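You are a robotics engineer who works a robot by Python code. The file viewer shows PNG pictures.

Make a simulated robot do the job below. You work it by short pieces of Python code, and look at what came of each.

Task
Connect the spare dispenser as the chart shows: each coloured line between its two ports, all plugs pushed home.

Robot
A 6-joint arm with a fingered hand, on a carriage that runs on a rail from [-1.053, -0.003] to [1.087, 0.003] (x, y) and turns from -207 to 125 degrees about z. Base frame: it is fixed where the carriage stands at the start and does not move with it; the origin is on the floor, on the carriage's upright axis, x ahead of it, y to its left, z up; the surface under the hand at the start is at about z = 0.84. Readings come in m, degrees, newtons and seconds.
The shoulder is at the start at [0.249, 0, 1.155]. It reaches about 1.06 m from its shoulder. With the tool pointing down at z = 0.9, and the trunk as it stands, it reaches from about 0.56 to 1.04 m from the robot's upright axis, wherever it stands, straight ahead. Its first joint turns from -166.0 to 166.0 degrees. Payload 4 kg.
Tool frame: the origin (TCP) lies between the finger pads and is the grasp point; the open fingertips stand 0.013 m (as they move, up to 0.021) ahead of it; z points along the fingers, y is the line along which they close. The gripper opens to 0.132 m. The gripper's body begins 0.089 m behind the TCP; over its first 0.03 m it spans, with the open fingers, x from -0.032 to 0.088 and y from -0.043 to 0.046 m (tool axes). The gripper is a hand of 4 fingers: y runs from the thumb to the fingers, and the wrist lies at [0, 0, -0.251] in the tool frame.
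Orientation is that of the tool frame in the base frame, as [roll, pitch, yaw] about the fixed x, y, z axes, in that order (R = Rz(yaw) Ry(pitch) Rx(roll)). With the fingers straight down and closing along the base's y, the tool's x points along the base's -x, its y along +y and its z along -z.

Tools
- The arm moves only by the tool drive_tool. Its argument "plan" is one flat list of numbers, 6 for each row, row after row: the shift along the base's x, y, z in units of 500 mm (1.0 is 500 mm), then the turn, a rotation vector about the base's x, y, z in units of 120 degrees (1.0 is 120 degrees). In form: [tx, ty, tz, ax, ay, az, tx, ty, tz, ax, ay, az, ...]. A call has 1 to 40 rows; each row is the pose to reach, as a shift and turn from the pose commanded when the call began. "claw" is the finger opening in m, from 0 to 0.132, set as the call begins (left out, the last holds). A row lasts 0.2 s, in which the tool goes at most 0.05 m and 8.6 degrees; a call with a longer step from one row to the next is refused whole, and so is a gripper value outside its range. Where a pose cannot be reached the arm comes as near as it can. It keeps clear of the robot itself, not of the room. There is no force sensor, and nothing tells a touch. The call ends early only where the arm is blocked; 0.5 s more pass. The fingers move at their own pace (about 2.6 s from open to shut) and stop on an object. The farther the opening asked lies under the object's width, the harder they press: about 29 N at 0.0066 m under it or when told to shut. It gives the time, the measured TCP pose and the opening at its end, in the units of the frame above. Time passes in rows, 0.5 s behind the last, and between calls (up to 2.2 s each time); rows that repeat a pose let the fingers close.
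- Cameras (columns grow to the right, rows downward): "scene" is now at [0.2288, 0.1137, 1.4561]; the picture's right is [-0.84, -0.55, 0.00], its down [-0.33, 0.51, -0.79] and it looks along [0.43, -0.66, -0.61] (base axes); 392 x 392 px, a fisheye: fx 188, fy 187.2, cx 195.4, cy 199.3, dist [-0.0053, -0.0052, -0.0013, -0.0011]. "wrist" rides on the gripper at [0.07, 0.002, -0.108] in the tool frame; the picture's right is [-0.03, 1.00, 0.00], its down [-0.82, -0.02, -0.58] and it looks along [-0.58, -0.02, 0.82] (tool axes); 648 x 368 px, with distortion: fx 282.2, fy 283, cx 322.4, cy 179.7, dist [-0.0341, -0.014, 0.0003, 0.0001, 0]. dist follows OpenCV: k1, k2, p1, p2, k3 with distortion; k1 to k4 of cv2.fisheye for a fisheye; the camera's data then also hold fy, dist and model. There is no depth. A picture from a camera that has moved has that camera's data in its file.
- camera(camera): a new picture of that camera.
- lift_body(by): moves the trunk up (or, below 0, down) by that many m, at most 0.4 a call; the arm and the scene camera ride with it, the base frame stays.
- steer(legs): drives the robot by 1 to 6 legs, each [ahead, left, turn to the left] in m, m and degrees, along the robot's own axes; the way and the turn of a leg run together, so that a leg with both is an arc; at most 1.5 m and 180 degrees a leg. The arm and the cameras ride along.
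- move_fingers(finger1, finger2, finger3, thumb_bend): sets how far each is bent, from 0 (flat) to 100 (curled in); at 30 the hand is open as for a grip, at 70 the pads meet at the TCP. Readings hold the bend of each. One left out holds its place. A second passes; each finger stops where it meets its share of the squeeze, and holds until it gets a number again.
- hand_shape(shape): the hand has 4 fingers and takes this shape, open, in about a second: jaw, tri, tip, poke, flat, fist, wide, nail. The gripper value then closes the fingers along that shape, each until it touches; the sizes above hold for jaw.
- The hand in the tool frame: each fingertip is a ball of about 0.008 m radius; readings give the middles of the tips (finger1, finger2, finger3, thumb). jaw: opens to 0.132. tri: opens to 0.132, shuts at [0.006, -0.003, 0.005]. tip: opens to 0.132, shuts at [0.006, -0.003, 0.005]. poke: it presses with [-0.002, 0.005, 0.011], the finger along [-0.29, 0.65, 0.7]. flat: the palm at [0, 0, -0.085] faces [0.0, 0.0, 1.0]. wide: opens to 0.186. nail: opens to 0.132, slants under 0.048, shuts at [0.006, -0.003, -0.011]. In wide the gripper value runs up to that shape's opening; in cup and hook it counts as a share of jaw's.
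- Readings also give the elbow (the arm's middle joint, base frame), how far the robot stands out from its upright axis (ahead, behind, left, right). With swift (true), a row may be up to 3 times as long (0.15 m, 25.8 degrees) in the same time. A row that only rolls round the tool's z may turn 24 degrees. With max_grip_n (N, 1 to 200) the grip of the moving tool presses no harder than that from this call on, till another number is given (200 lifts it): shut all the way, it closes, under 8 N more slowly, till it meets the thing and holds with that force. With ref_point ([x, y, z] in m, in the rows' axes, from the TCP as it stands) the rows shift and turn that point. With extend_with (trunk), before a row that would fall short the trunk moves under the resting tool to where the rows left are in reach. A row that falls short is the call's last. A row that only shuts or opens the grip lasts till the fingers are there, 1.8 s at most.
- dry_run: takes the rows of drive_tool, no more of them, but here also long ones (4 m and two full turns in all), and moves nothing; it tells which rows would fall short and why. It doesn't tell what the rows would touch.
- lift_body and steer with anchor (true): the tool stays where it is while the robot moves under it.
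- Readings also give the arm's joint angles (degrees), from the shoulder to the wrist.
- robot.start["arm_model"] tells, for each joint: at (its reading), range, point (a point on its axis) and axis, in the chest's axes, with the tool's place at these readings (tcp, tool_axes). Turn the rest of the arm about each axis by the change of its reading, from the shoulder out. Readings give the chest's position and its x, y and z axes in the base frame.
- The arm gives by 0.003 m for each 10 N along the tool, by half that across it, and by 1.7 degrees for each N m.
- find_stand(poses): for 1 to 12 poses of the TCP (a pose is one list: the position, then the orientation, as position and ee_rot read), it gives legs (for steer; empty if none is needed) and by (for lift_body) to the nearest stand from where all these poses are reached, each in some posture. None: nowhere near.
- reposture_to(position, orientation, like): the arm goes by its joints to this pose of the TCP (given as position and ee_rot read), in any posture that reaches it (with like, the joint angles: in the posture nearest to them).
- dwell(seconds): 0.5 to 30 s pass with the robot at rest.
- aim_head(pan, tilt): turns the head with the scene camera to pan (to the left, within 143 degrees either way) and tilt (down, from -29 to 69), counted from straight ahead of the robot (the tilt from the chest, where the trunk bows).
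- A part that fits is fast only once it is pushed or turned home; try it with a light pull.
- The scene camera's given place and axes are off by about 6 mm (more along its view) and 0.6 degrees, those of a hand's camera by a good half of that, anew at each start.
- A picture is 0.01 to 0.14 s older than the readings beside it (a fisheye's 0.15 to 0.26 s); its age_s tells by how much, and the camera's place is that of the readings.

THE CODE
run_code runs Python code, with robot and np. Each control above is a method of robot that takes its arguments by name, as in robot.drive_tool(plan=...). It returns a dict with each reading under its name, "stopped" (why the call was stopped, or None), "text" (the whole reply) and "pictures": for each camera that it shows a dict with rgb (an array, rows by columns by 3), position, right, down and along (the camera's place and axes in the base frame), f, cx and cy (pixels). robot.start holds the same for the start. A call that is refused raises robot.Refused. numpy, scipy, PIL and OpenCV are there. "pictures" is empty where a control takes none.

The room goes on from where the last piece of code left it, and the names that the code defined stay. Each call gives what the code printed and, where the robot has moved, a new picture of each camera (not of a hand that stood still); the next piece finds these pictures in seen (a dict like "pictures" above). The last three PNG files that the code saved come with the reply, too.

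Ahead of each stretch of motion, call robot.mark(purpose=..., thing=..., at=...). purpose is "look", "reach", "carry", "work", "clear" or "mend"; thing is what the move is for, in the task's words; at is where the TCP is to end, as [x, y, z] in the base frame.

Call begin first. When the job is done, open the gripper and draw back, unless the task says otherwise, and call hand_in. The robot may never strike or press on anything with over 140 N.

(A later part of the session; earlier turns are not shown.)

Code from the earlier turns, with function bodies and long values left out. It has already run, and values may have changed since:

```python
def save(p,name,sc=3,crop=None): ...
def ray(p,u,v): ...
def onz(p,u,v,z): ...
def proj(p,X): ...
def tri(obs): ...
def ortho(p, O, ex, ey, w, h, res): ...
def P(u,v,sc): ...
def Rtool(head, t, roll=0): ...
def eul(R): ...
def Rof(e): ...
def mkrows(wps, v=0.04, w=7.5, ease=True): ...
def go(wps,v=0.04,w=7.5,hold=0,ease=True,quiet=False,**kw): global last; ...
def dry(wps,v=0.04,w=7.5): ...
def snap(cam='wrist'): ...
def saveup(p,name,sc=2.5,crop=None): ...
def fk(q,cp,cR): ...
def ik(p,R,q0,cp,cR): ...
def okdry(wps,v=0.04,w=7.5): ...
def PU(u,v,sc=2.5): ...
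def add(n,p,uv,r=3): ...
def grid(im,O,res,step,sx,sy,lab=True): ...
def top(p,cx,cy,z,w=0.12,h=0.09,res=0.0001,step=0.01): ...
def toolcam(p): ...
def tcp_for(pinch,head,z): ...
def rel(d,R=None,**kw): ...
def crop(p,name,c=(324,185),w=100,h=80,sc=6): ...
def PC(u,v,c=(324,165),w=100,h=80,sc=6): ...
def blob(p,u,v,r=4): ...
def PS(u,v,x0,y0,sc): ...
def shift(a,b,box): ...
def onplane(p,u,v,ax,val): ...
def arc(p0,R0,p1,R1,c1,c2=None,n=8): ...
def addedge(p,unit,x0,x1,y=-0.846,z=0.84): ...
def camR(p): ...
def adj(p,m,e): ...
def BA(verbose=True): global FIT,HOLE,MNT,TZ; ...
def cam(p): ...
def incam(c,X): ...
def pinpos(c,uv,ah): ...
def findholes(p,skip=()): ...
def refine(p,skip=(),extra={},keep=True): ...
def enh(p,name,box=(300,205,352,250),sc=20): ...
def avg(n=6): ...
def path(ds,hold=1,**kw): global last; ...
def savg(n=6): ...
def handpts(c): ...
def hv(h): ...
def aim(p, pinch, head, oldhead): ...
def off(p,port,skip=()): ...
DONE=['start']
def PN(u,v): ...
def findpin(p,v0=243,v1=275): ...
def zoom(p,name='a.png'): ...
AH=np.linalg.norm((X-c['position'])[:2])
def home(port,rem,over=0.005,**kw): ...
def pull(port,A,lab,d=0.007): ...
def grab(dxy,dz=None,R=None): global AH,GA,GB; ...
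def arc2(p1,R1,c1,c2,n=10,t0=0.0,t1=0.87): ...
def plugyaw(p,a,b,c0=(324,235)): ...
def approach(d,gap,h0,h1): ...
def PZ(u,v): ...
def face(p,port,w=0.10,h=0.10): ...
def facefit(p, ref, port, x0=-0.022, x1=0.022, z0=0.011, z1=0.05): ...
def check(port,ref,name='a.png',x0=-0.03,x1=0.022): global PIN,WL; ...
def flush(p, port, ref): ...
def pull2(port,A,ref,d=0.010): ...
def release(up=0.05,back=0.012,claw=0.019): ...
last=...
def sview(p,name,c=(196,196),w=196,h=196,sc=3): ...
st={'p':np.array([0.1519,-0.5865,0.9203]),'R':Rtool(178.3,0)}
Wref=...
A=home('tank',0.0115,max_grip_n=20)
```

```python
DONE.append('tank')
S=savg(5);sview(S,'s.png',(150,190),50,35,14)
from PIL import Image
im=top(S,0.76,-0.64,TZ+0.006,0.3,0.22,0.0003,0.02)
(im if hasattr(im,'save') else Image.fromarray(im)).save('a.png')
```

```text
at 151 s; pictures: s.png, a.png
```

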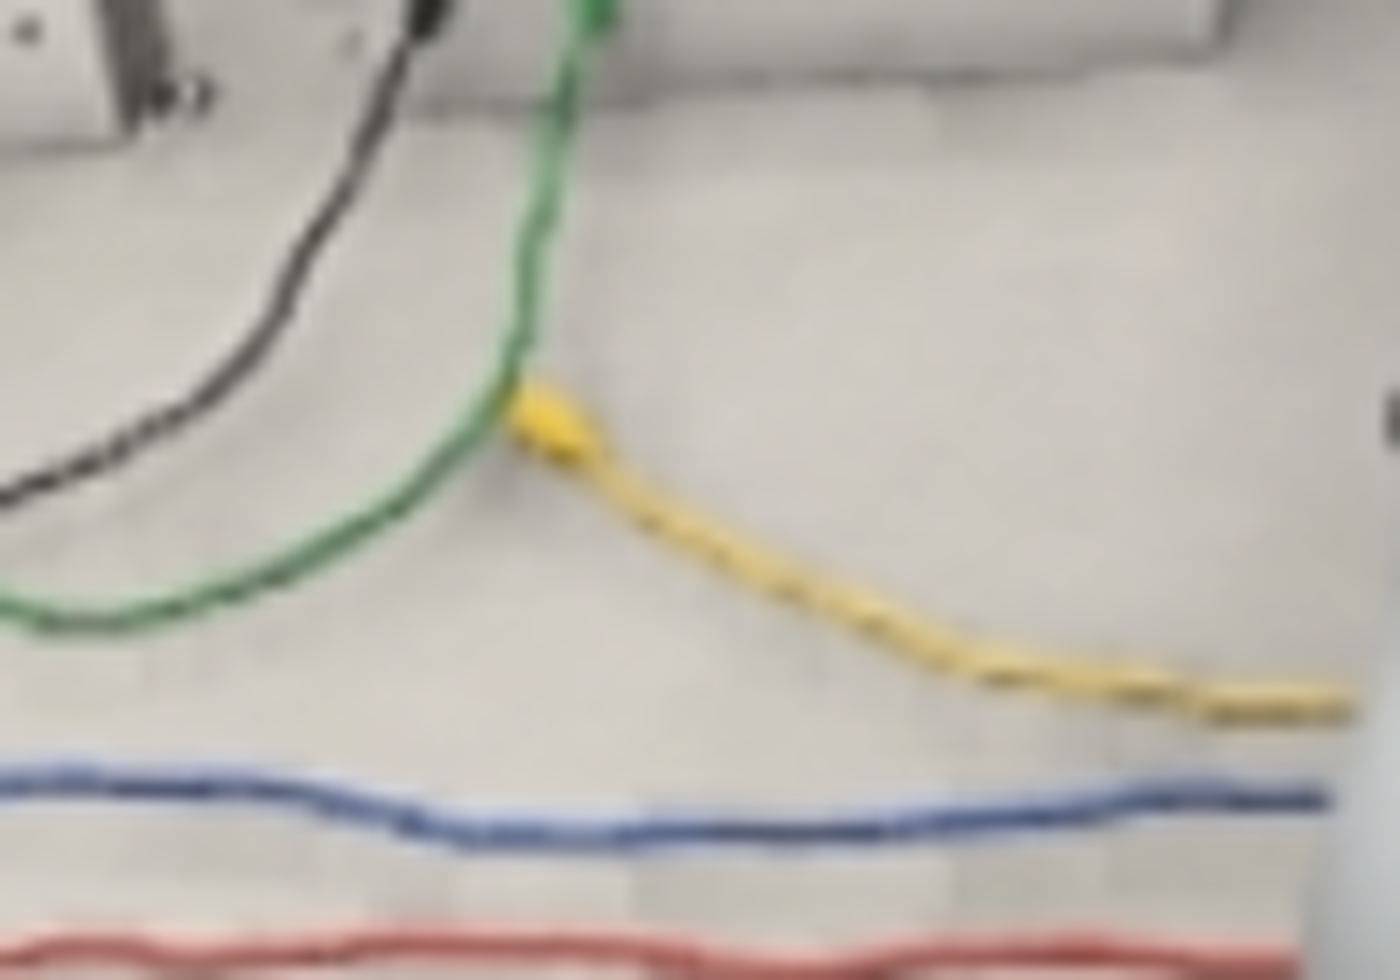

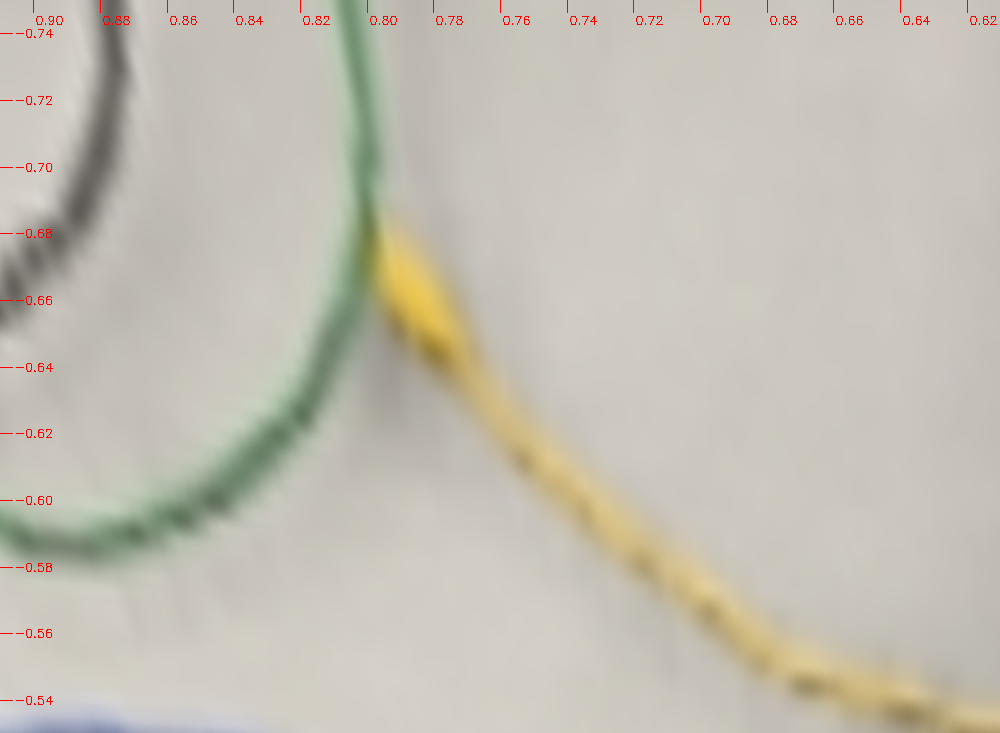

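```python
release(up=0.045,back=0.015,claw=0.022)
robot.mark(purpose="reach",thing="yellow line's far plug",at=[0.771,-0.644,0.839])
wp=arc2([0.769,-0.642,0.883],Rtool(-50,0),[0.53,-0.73,0.935],[0.73,-0.62,0.93],n=10,t0=0.1,t1=0.9)
if okdry(wp):
    go(wp,v=0.036,hold=1)
    W=avg(3);refine(W,skip=DONE,keep=False);saveup(W,'b.png',2)
    print(handpts(cam(W)))
    def savetop(W,cx,cy,name='a.png',w=0.12,h=0.09,z=TZ+0.0065):
        im=top(cam(W),cx,cy,z,w,h,0.0001);(im if hasattr(im,'save') else Image.fromarray(im)).save(name)
    savetop(W,0.78,-0.65)
```

```text
stopped None cmd [ 0.4774 -0.792   0.9209] pos [0.4781, -0.7931, 0.9157] rot [-180.0, -0.1, 86.9] width 0.0213 bend [69.0, 69.0, 69.0, 53.0]
rows 13 stopped None pos [0.7684, -0.6456, 0.8793] err mm [-0.6 -3.6 -3.7] rot err [-0.1  0.2 -0.2] width 0.0213 bend [69.0, 69.0, 69.0, 53.0] J [28.5, 14.3, 0.0, 108.1, -0.2, 57.6, -107.1]
holes {'ctank': 0.989} res px [-0.1 -0. ] corr [-1.2 -0.1  0.7] [-0.03  0.02 -0.04]
(array([ 0.7783, -0.6612,  0.8751]), array([ 0.7559, -0.6331,  0.8751]))
at 156 s; pictures: scene, wrist, b.png, a.png
```

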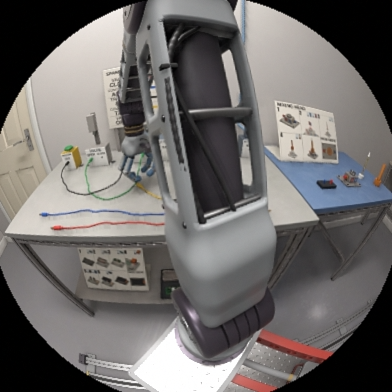

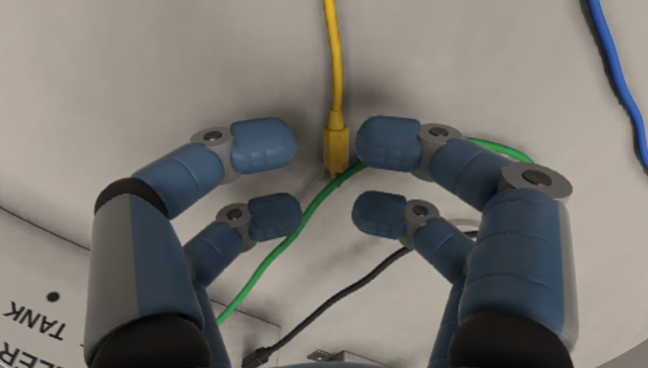

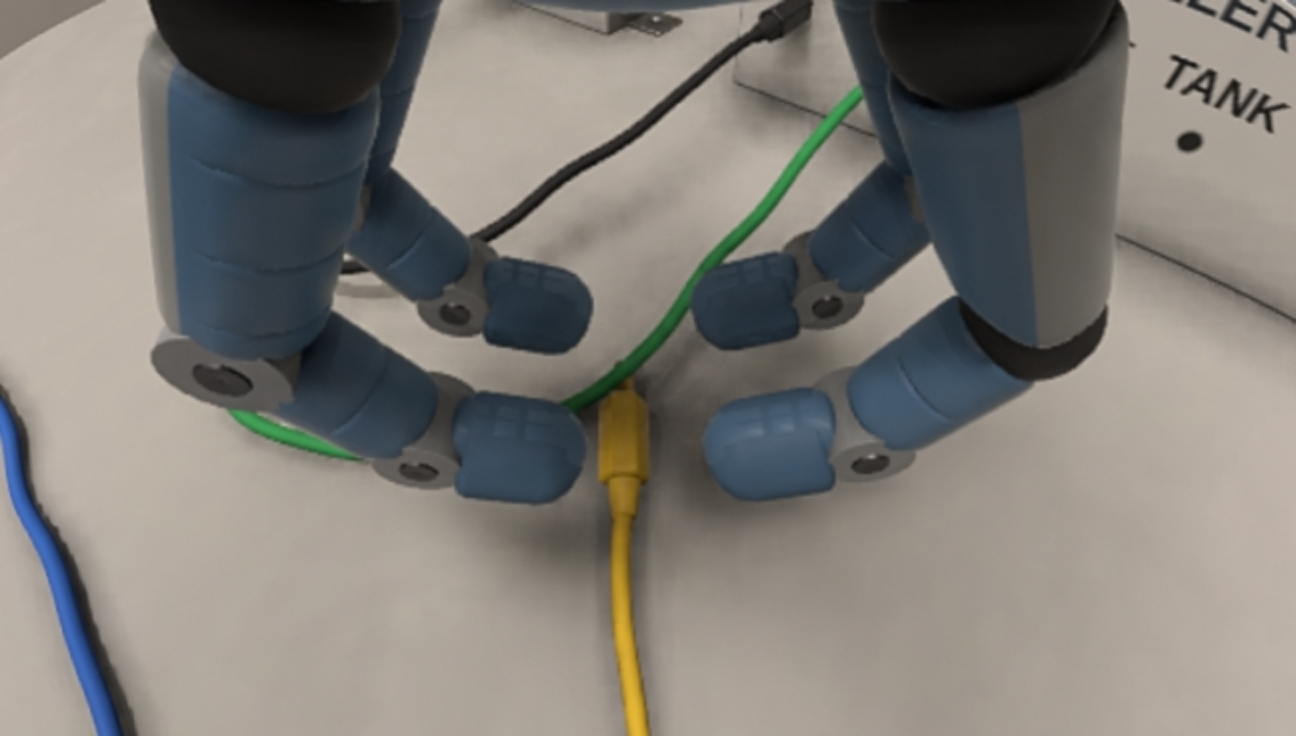

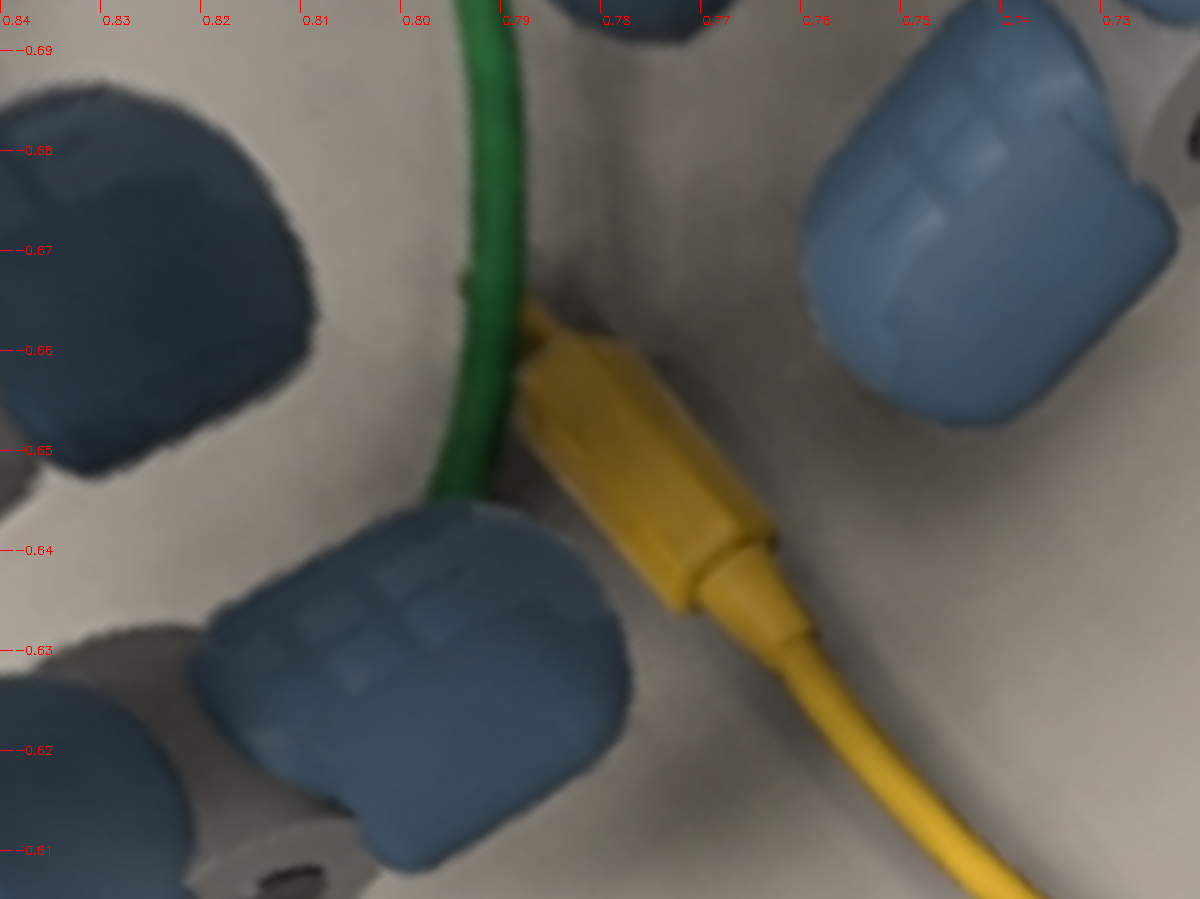

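```python
R=Rtool(-52,0);f=hv(-52)[0]
p1=st['p']+[-0.0063,0.0165,0];p1[2]=0.8392
go([(p1-0.013*f+[0,0,0.022],R),(p1-0.013*f+[0,0,0.003],R),(p1-0.006*f+[0,0,0.001],R),(p1,R)],v=0.011,w=5,hold=1)
GA=avg(3);refine(GA,skip=DONE,keep=False);crop(GA,'b.png',(324,185));print(handpts(cam(GA)),last['fingertips']);savetop(GA,0.77,-0.64)
```

```text
rows 9 stopped None pos [0.7631, -0.6266, 0.8371] err mm [ 0.4 -1.1 -2.1] rot err [-0.2  0.2  0.1] width 0.0214 bend [69.0, 69.0, 69.0, 53.0] J [28.2, 14.9, 0.0, 114.6, -0.2, 50.5, -105.2]
holes {} res px [] corr [0. 0. 0.] [0. 0. 0.]
(array([ 0.7737, -0.6427,  0.833 ]), array([ 0.7521, -0.614 ,  0.8331])) [[0.0183, 0.0193, -0.0118], [-0.0187, 0.0188, -0.0109], [-0.0183, -0.0188, -0.0113], [0.0194, -0.0194, -0.0101]]
at 158 s; pictures: scene, wrist, b.png, a.png
```

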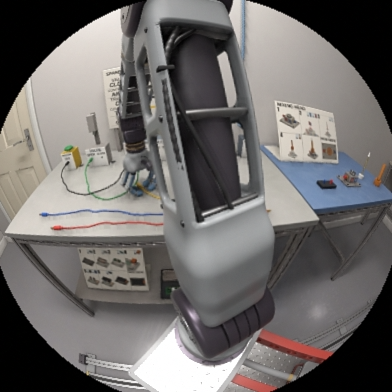

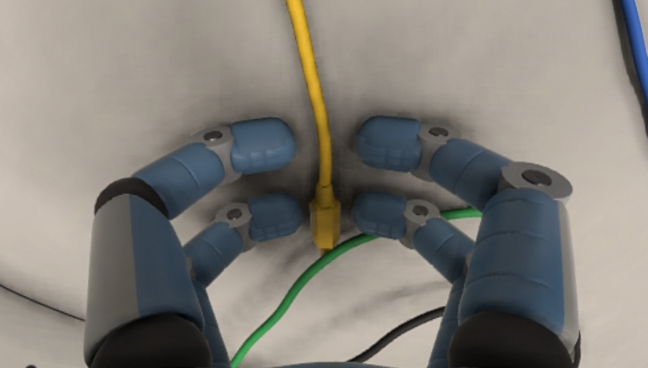

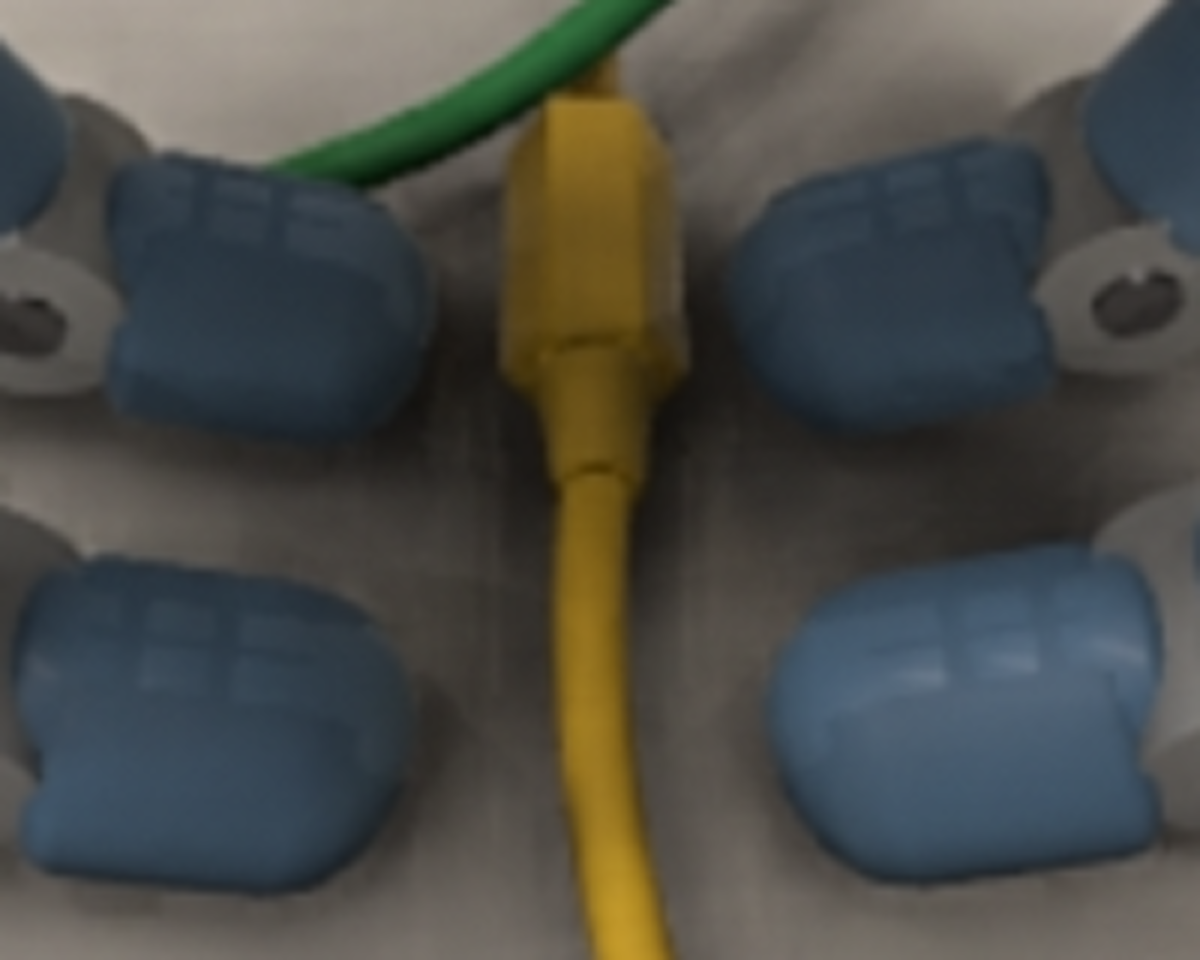

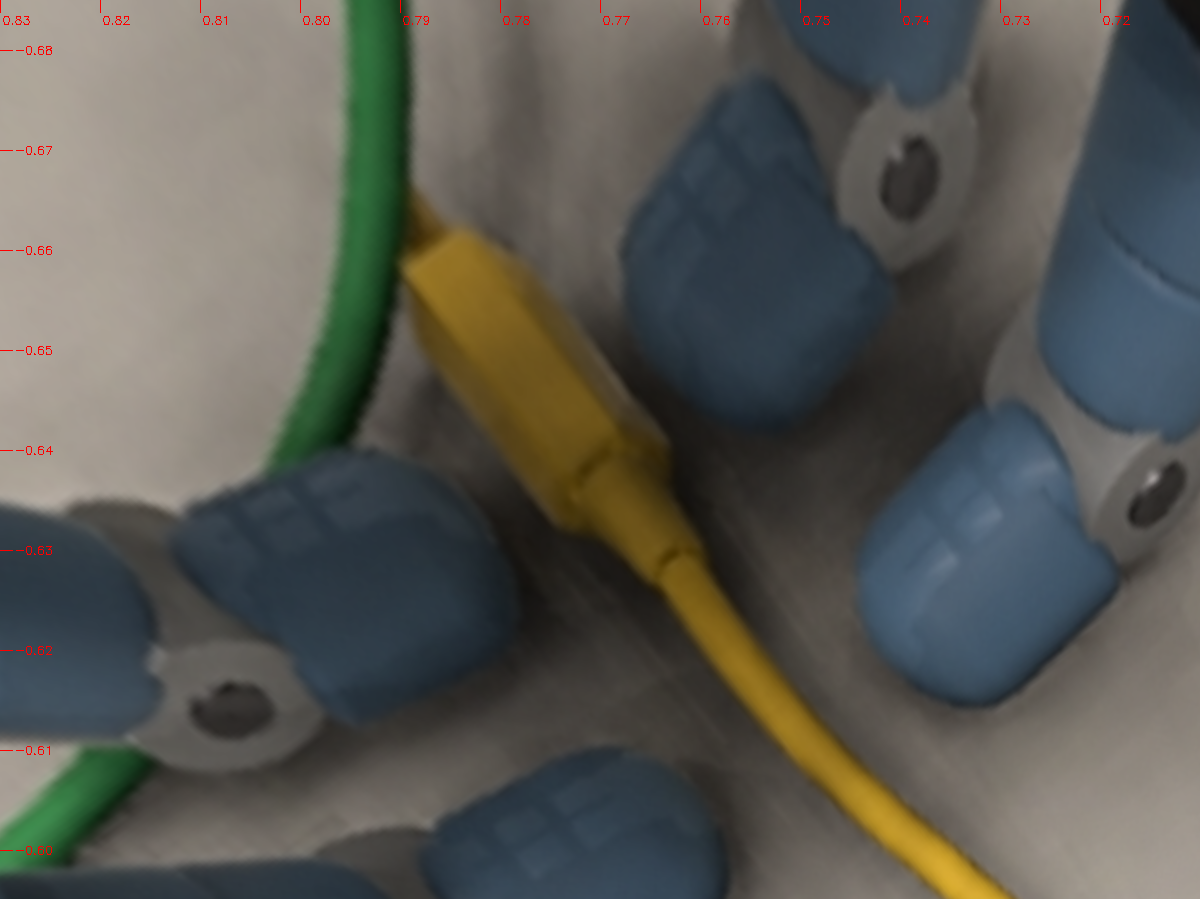

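```python
GBprev=GB;AHprev=AH
rel([0,0,-0.0004],hold=3,claw=0.0,max_grip_n=5)
snap();GB=avg(3);refine(GB,skip=DONE,keep=False);print(handpts(cam(GB)),last['fingertips']);crop(GB,'b.png',(324,185));crop(GBprev,'a.png',(324,185))
```

```text
rows 4 stopped None pos [0.763, -0.6265, 0.8382] err mm [ 0.3 -1.  -0.6] rot err [-0.3  0.2  0.1] width 0.0028 bend [74.0, 73.0, 72.0, 61.0] J [28.2, 14.9, 0.0, 114.6, -0.2, 50.5, -105.2]
holes {} res px [] corr [0. 0. 0.] [0. 0. 0.]
(array([ 0.7737, -0.6428,  0.8336]), array([ 0.7521, -0.6141,  0.8336])) [[0.0183, 0.0064, -0.0104], [-0.019, 0.013, -0.0116], [-0.0182, -0.013, -0.0104], [0.0187, -0.0081, -0.0103]]
at 160 s; pictures: scene, wrist, b.png, a.png
```

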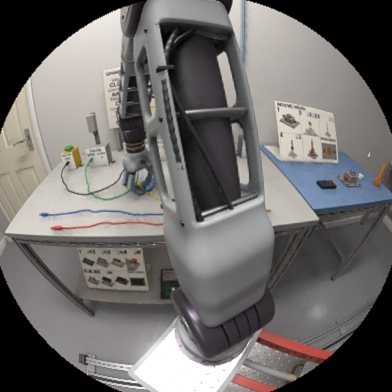

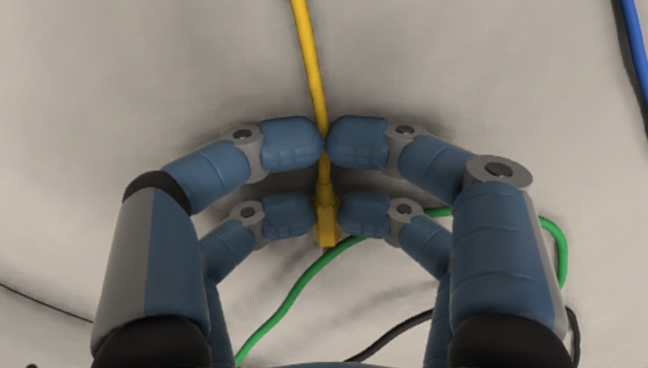

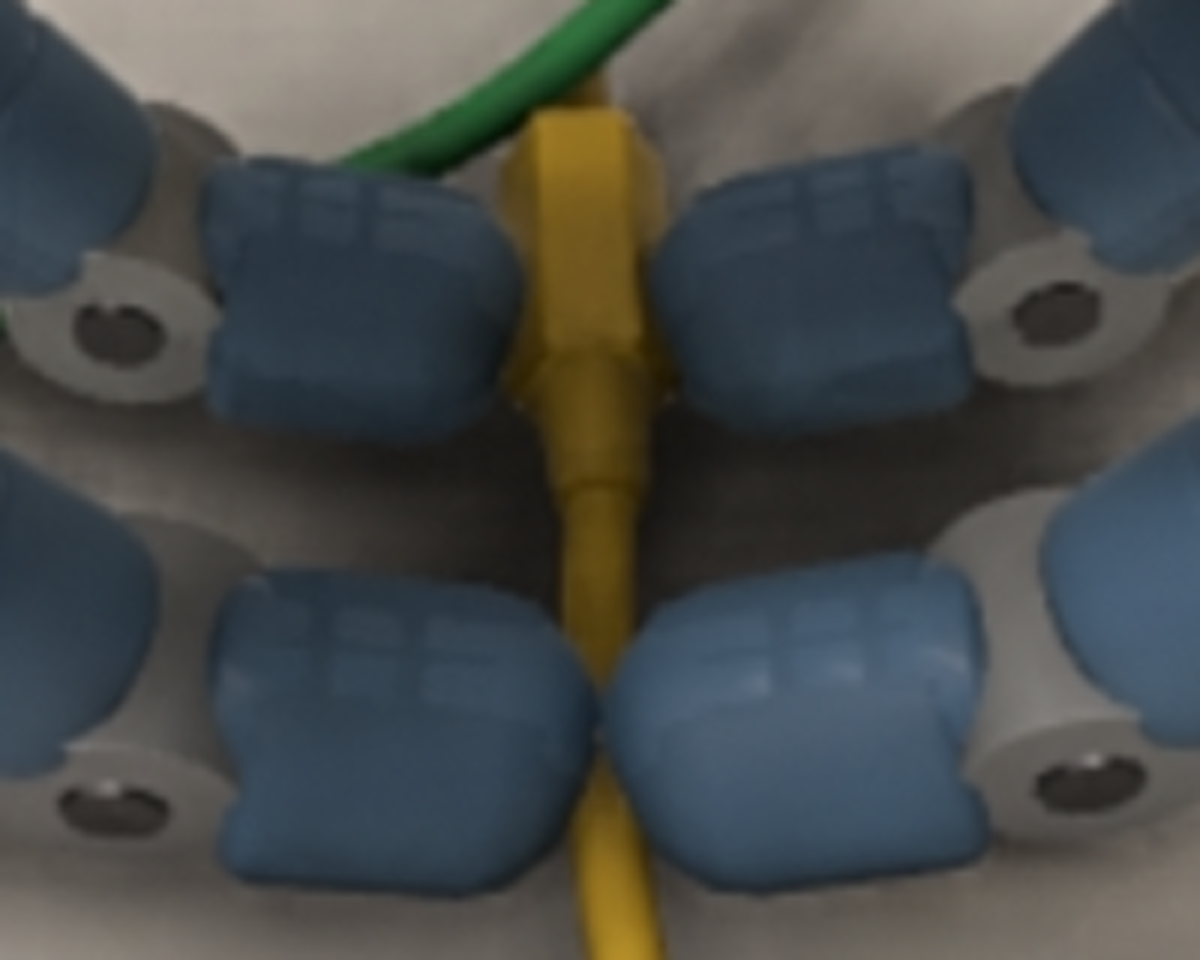

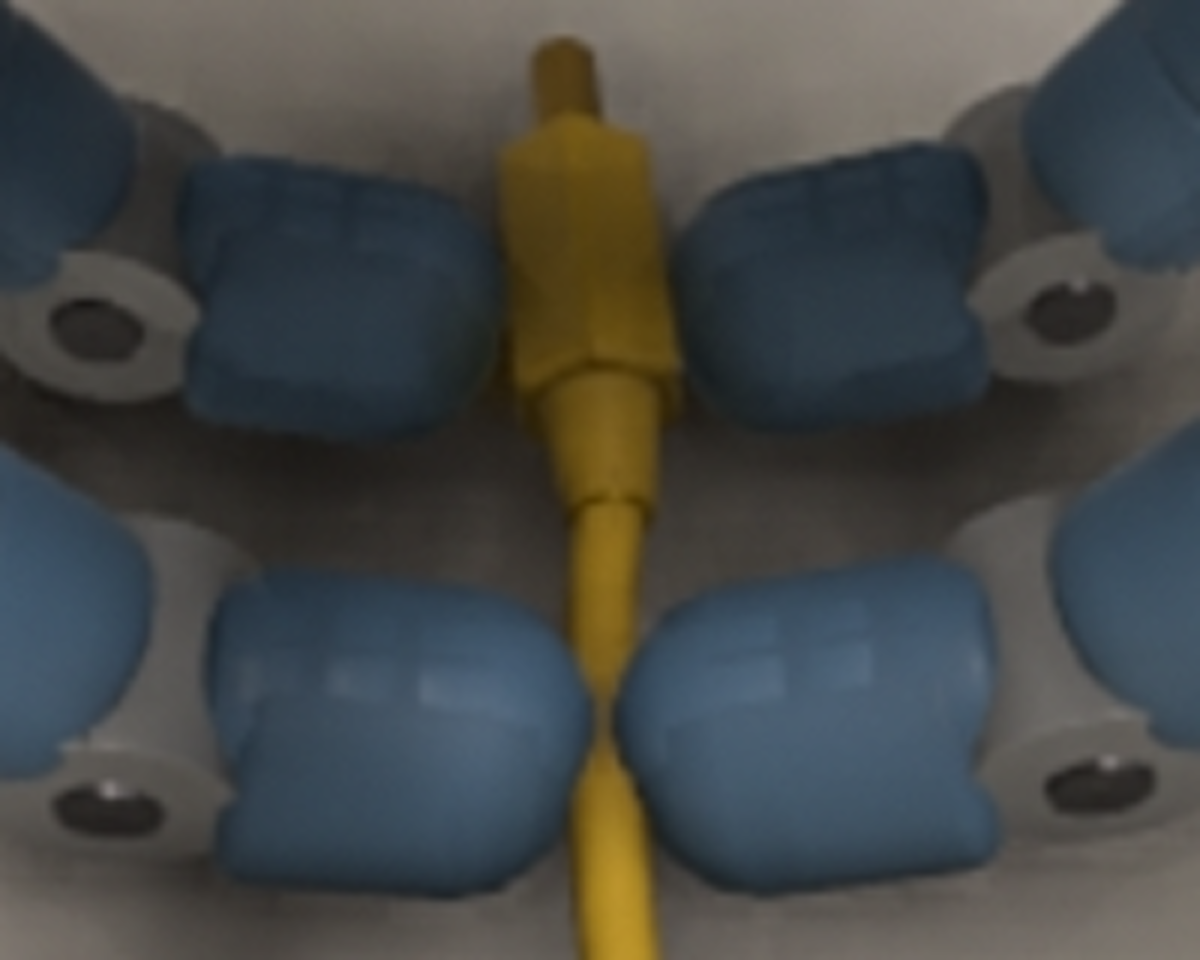

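```python
robot.mark(purpose="carry",thing="yellow plug to CONTROLLER TANK",at=[0.6825,-0.765,0.8755])
f=hv(-52)[0];u=np.array([0,0,1.])
path([-0.006*f+0.001*u,-0.014*f+0.003*u,-0.022*f+0.007*u,-0.028*f+0.014*u,-0.032*f+0.022*u,-0.034*f+0.030*u],hold=0)
W=avg(3);crop(W,'a.png',(324,185));print(findpin(W),last['fingertips'])
```

```text
stopped None cmd [ 0.7418 -0.5987  0.8688] pos [0.743, -0.6, 0.8668] rot [-179.7, 0.1, 128.1] width 0.0023 bend [74.0, 73.0, 73.0, 61.0]
((np.float64(327.3982438016529), np.float64(250.05)), np.float64(9.453125)) [[0.0183, 0.0064, -0.0104], [-0.0172, 0.0111, -0.0114], [-0.0177, -0.0125, -0.011], [0.0187, -0.0081, -0.0103]]
at 161 s; pictures: scene, wrist, a.png
```

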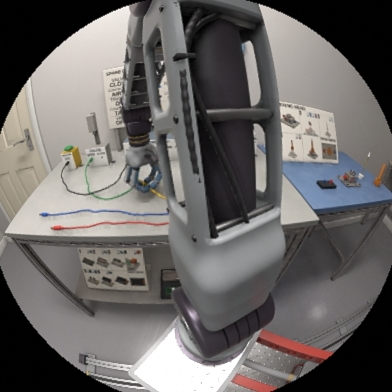

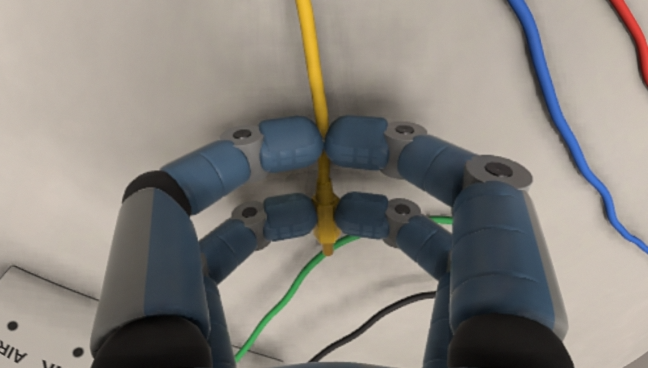

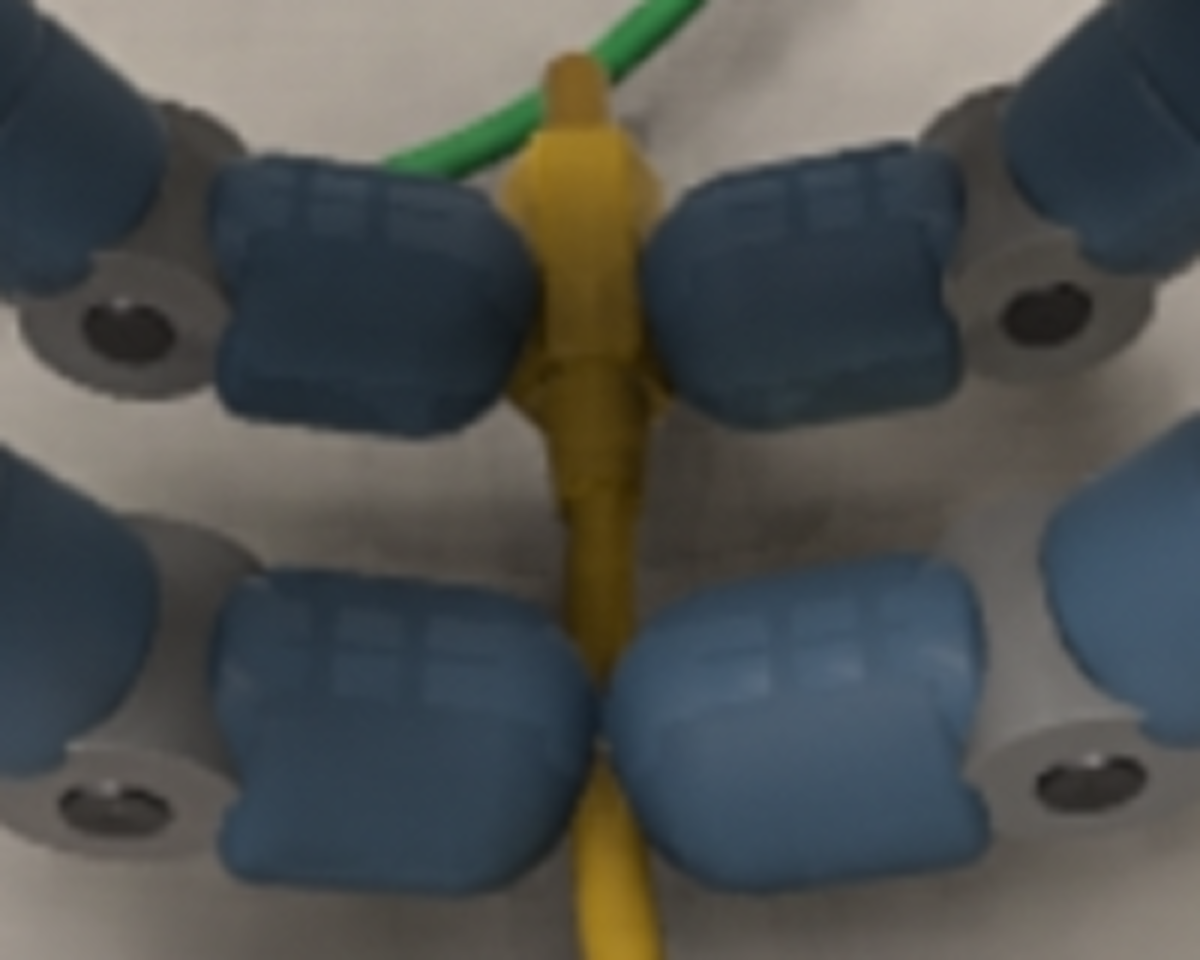

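```python
c=cam(GB);C0=(324,185)
Fr=onplane(c,*PC(584,108,C0),2,TZ+0.012);Re=onplane(c,*PC(597,348,C0),2,TZ+0.012);print(Fr,Re,np.linalg.norm(Fr-Re))
tip=Fr+0.015*(Fr-Re)/np.linalg.norm(Fr-Re);AH=np.linalg.norm((tip-c['position'])[:2]);print('AH',AH)
c=cam(GBprev);Fr=onplane(c,*PC(572,113,C0),2,TZ+0.0134);Re=onplane(c,*PC(600,358,C0),2,TZ+0.0134);print(Fr,Re,np.linalg.norm(Fr-Re))
tip=Fr+0.015*(Fr-Re)/np.linalg.norm(Fr-Re);print('AH prev by body',np.linalg.norm((tip-c['position'])[:2]),AHprev)
PIN,w=findpin(W);c=cam(W);print('pin under cmd z',pinpos(c,PIN,AH)[2]-st['p'][2],'cam',pinpos(c,PIN,AH)[2]-c['position'][2])
tgt=[HOLE['ctank'][0]+0.0015,-0.762,0.878]
wp=arc2(tgt,Rtool(-92,0),[0.725,-0.62,0.885],[0.684,-0.68,0.882],n=8,t0=0.0,t1=0.8)
if okdry(wp):
    go(wp,v=0.024,hold=1,max_grip_n=9)
    Wref=avg(3);refine(Wref,skip=DONE,keep=False);PIN,w=findpin(Wref);print(PIN,w,last['fingertips']);d=off(Wref,'ctank');zoom(Wref,'a.png')
```

```text
[ 0.7833 -0.6548  0.8525] [ 0.7673 -0.6351  0.8525] 0.025367713867775928
AH 0.11994901193893194
[ 0.4874 -0.6064  0.8539] [ 0.513  -0.6057  0.8539] 0.02553285536651556
AH prev by body 0.1183055885481353 0.11628501278334212
pin under cmd z 0.0019369419346378924 cam -0.10302565454445178
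rows 11 stopped None pos [0.6815, -0.7627, 0.8766] err mm [-1.5 -0.7 -1.4] rot err [ 0.   0.2 -0. ] width 0.0019 bend [75.0, 73.0, 73.0, 61.0] J [41.0, 25.5, 0.0, 91.7, -0.2, 62.8, -77.8]
holes {'cclose': 0.985, 'ctank': 0.984, 'cair': 0.98} res px [ 0.  -0.  -0.1  0.1 -0.  -0. ] corr [-1.7 -0.1  0.6] [-0.02  0.02 -0.03]
(np.float64(327.06949081803003), np.float64(250.175)) 9.359375 [[0.0183, 0.0064, -0.0104], [-0.0172, 0.0111, -0.0114], [-0.0177, -0.0125, -0.011], [0.0187, -0.0081, -0.0103]]
to go (x,y,z) mm [  2.5 -31.1   4.1] hole px [334.0121 290.1056] pin px (np.float64(327.06949081803003), np.float64(250.175))
at 164 s; pictures: scene, wrist, a.png
```

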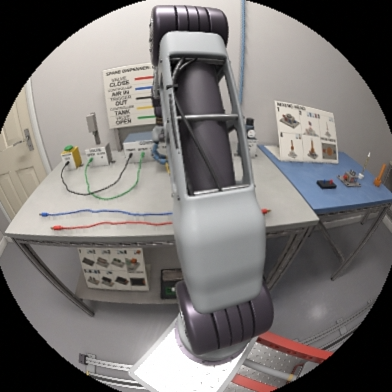

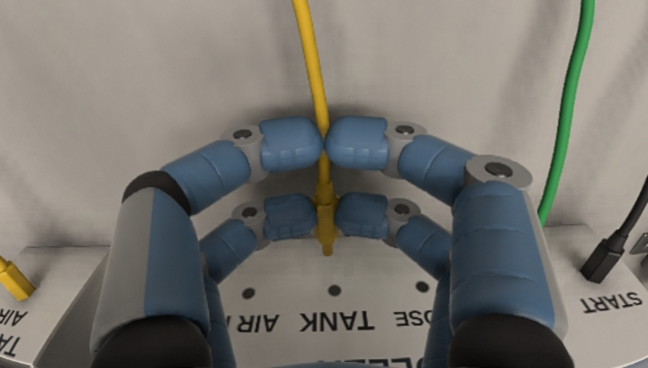

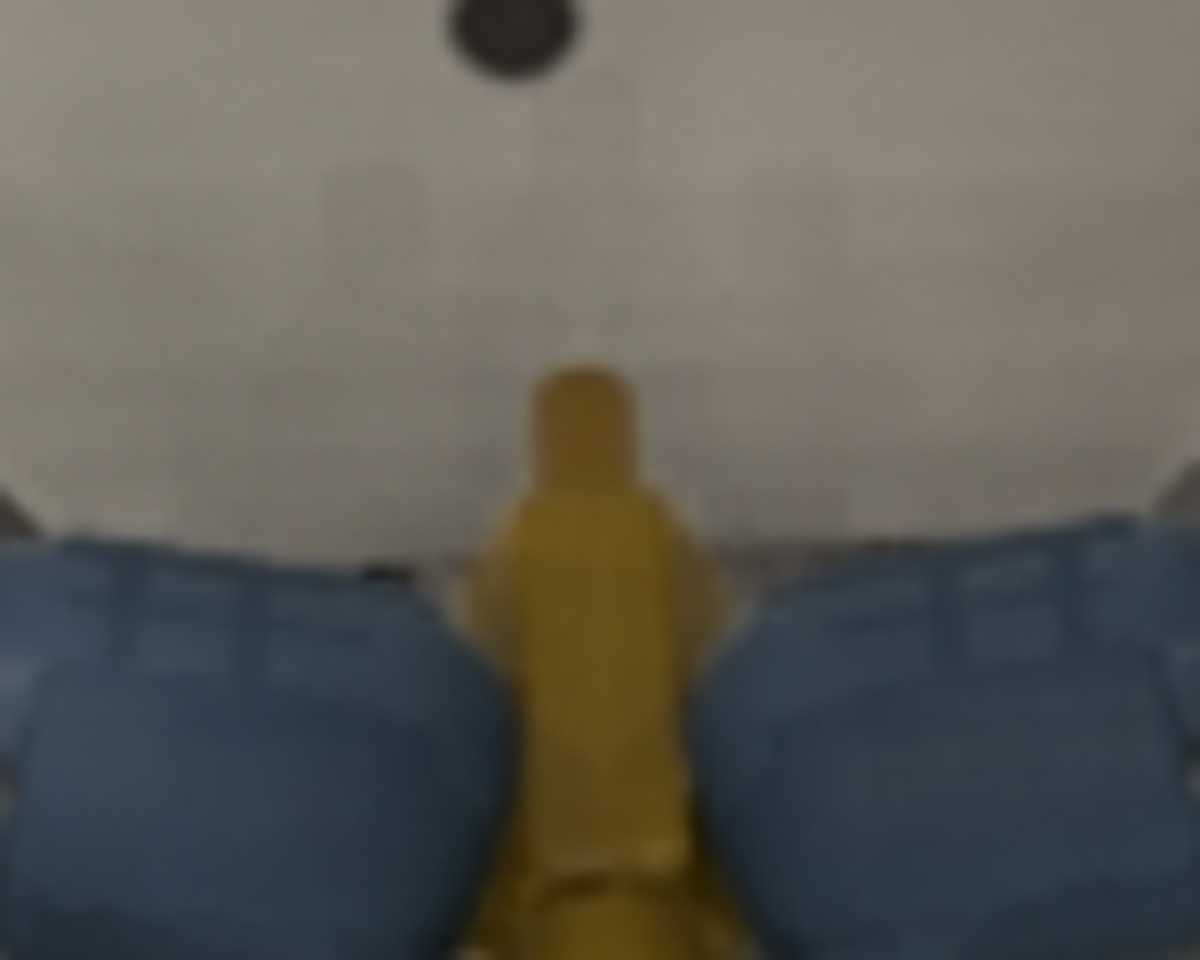

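```python
AH=0.1183;d=off(Wref,'ctank');c=cam(Wref);zz=pinpos(c,PIN,AH)[2]+0.007
yaw=np.degrees(np.arctan2(*(onplane(c,*PZ(592,490),2,zz)-onplane(c,*PZ(608,872),2,zz+0.001))[1::-1]));print('yaw',yaw)
h1=float(np.clip(-92+(-90-yaw),-93,-90));print(h1)
approach(d,0.005,-92,h1)
d=check('ctank',Wref,x0=-0.025,x1=0.025);print(last['fingertips'])
```

```text
to go (x,y,z) mm [  2.4 -32.8   2.7] hole px [334.0121 290.1056] pin px (np.float64(327.06949081803003), np.float64(250.175))
yaw -91.53959182957381
-90.46040817042619
rows 7 stopped None pos [0.6839, -0.7912, 0.8791] err mm [-0.2 -1.4 -1.6] rot err [-0.1  0.2 -0.1] width 0.0019 bend [75.0, 73.0, 73.0, 61.0] J [41.3, 29.0, 0.0, 85.4, -0.2, 65.6, -79.6]
holes {} res px [] corr [0. 0. 0.] [0. 0. 0.]
face fit [-0.6 -0.1 -0.4] 0.14 pin now [327.2 253. ] plug shift [ 0.08 -1.16  0.74]
to go (x,y,z) mm [-0.6 -5.  -1.1] hole px [326.11   254.6875] pin px (np.float64(327.06949081803003), np.float64(250.175))
[[0.0183, 0.0064, -0.0104], [-0.0172, 0.0111, -0.0114], [-0.0177, -0.0125, -0.011], [0.0187, -0.0081, -0.0103]]
at 165 s; pictures: scene, wrist, a.png
```

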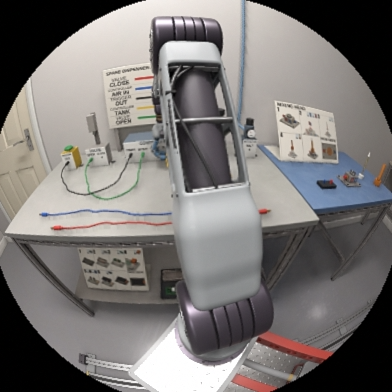

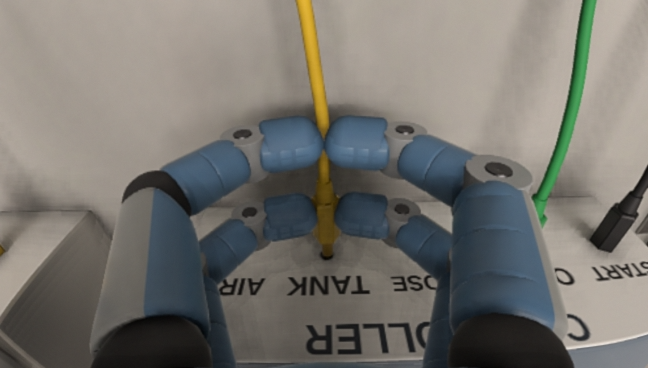

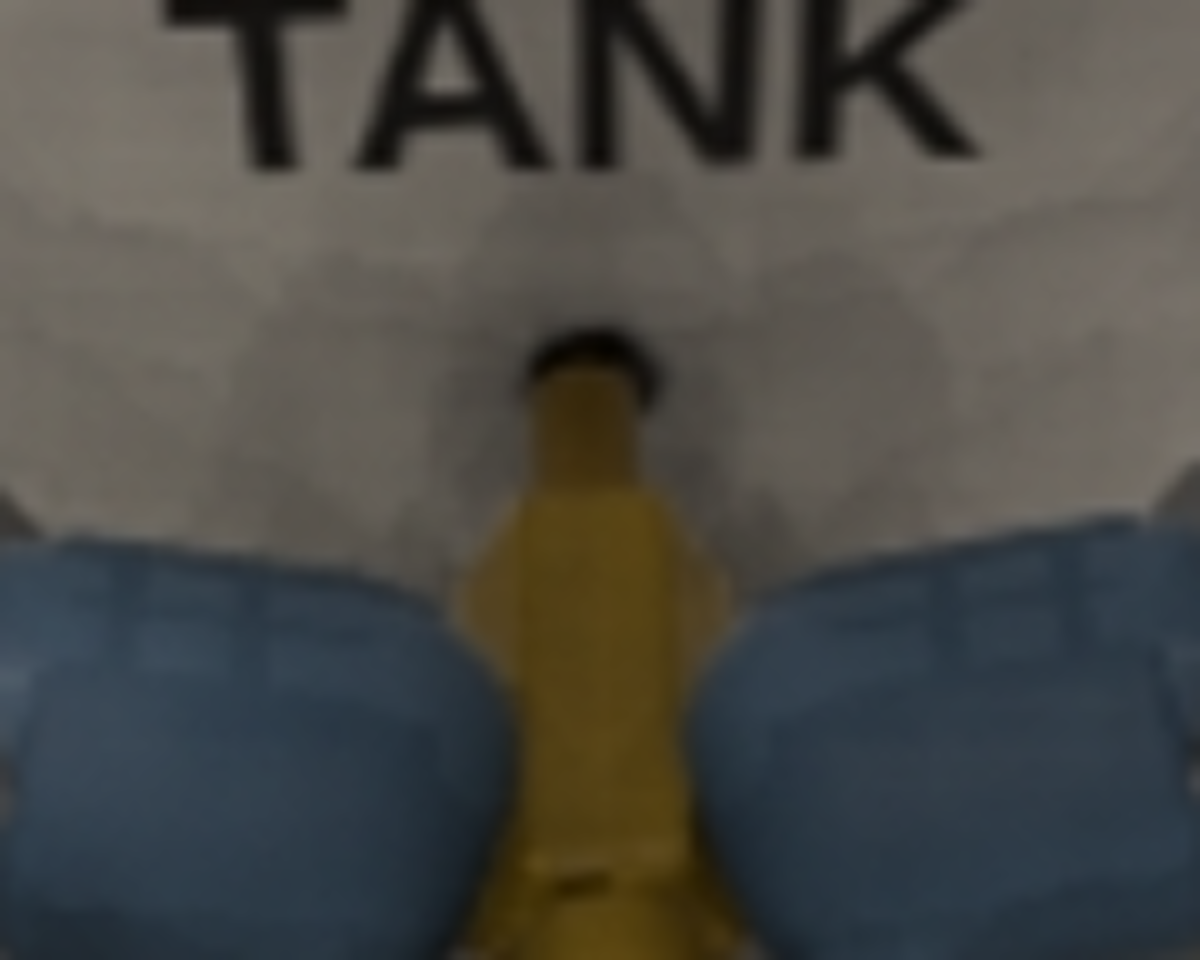

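```python
robot.mark(purpose="work",thing="push the yellow plug home in CONTROLLER TANK",at=[float(a) for a in st['p']+[0,-0.023,0]])
path([[-0.0004,-0.001,-0.0008],[-0.0005,-0.003,-0.001]],hold=0)
d=check('ctank',Wref,x0=-0.025,x1=0.025)
```

```text
stopped None cmd [ 0.6836 -0.7928  0.8797] pos [0.6829, -0.7943, 0.8791] rot [-179.8, 0.1, 89.4] width 0.0019 bend [75.0, 73.0, 73.0, 61.0]
holes {} res px [] corr [0. 0. 0.] [0. 0. 0.]
face fit [ 0.1  0.8 -0.7] 0.11 pin now [326.6 250.4] plug shift [-0.06 -1.08  0.65]
to go (x,y,z) mm [-0.4 -2.1 -0.9] hole px [326.4569 251.511 ] pin px (np.float64(327.06949081803003), np.float64(250.175))
at 166 s; pictures: scene, wrist, a.png
```

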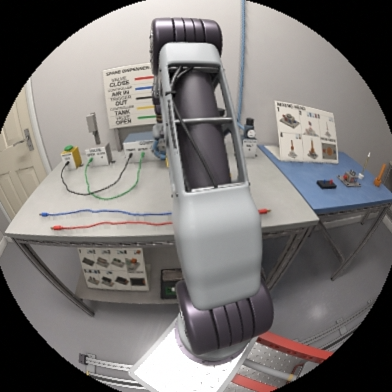

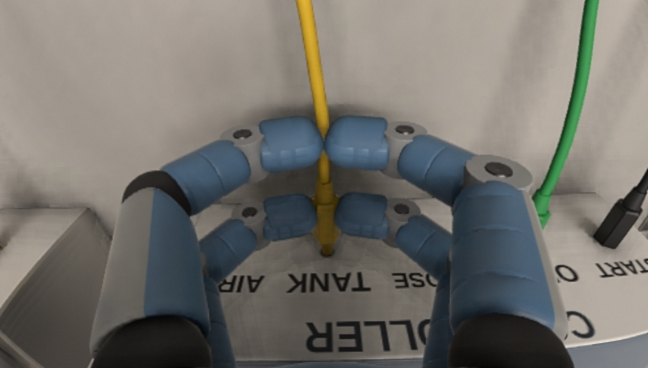

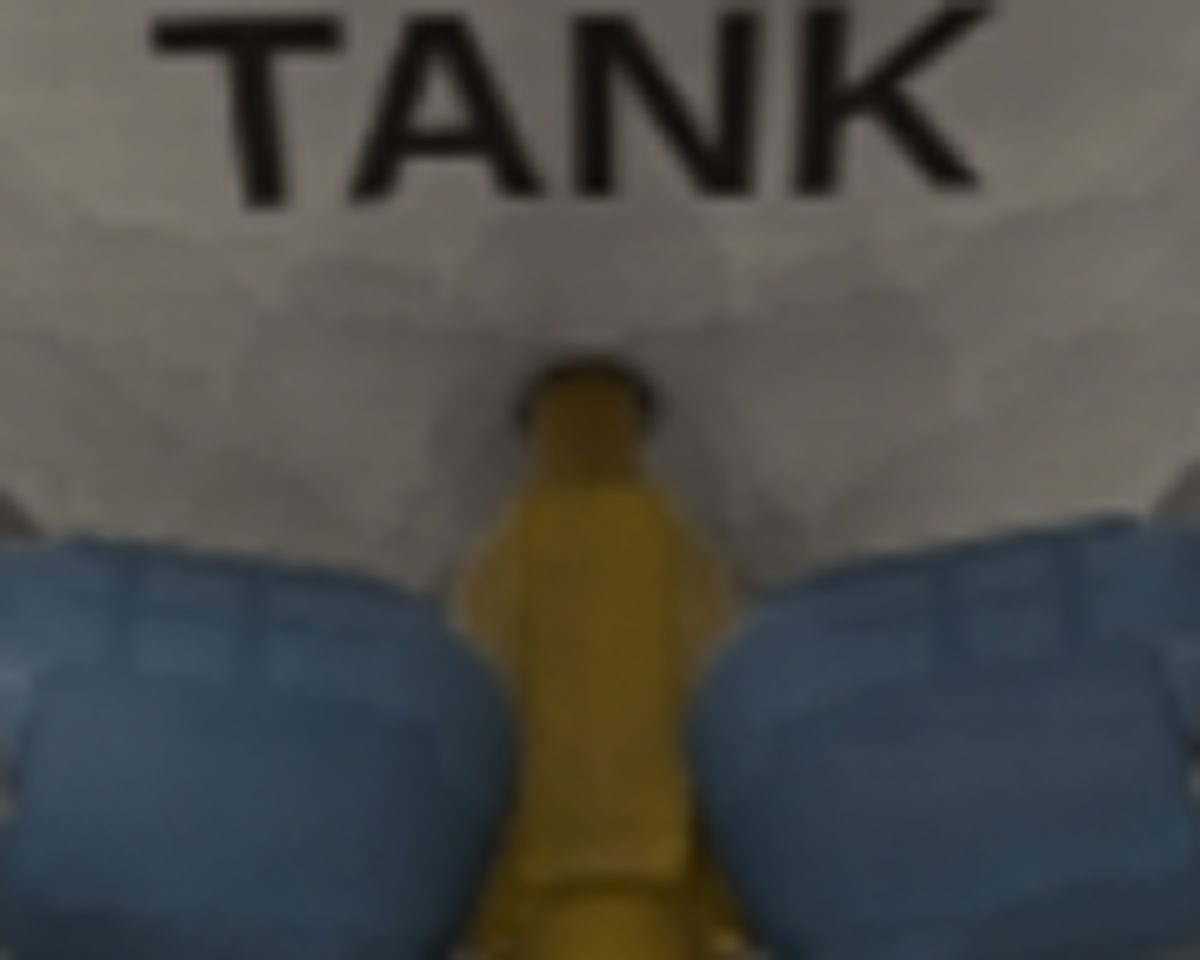

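```python
path([[0,-0.002,-0.0003],[0,-0.004,-0.0003],[0,-0.0055,-0.0003]],hold=0)
d=check('ctank',Wref,x0=-0.025,x1=0.025)
```

```text
stopped None cmd [ 0.6836 -0.7983  0.8794] pos [0.6827, -0.7988, 0.8775] rot [-179.8, 0.2, 89.5] width 0.0019 bend [75.0, 73.0, 73.0, 61.0]
holes {} res px [] corr [0. 0. 0.] [0. 0. 0.]
code65:8: RuntimeWarning: Mean of empty slice.
  seg=m[e-8*k:e-4*k];w=seg.sum(1).mean()/k;u=np.nonzero(seg)[1].mean()
numpy/_core/_methods.py:144: RuntimeWarning: invalid value encountered in scalar divide
  ret = ret.dtype.type(ret / rcount)
face fit [-0.2  1.1  0.3] 0.12 pin now [  nan 245.3] plug shift [ 1.35 11.97  0.57]
to go (x,y,z) mm [ 0.2  3.1 -0.1] hole px [327.2626 246.1828] pin px (np.float64(327.06949081803003), np.float64(250.175))
at 167 s; pictures: scene, wrist, a.png
```

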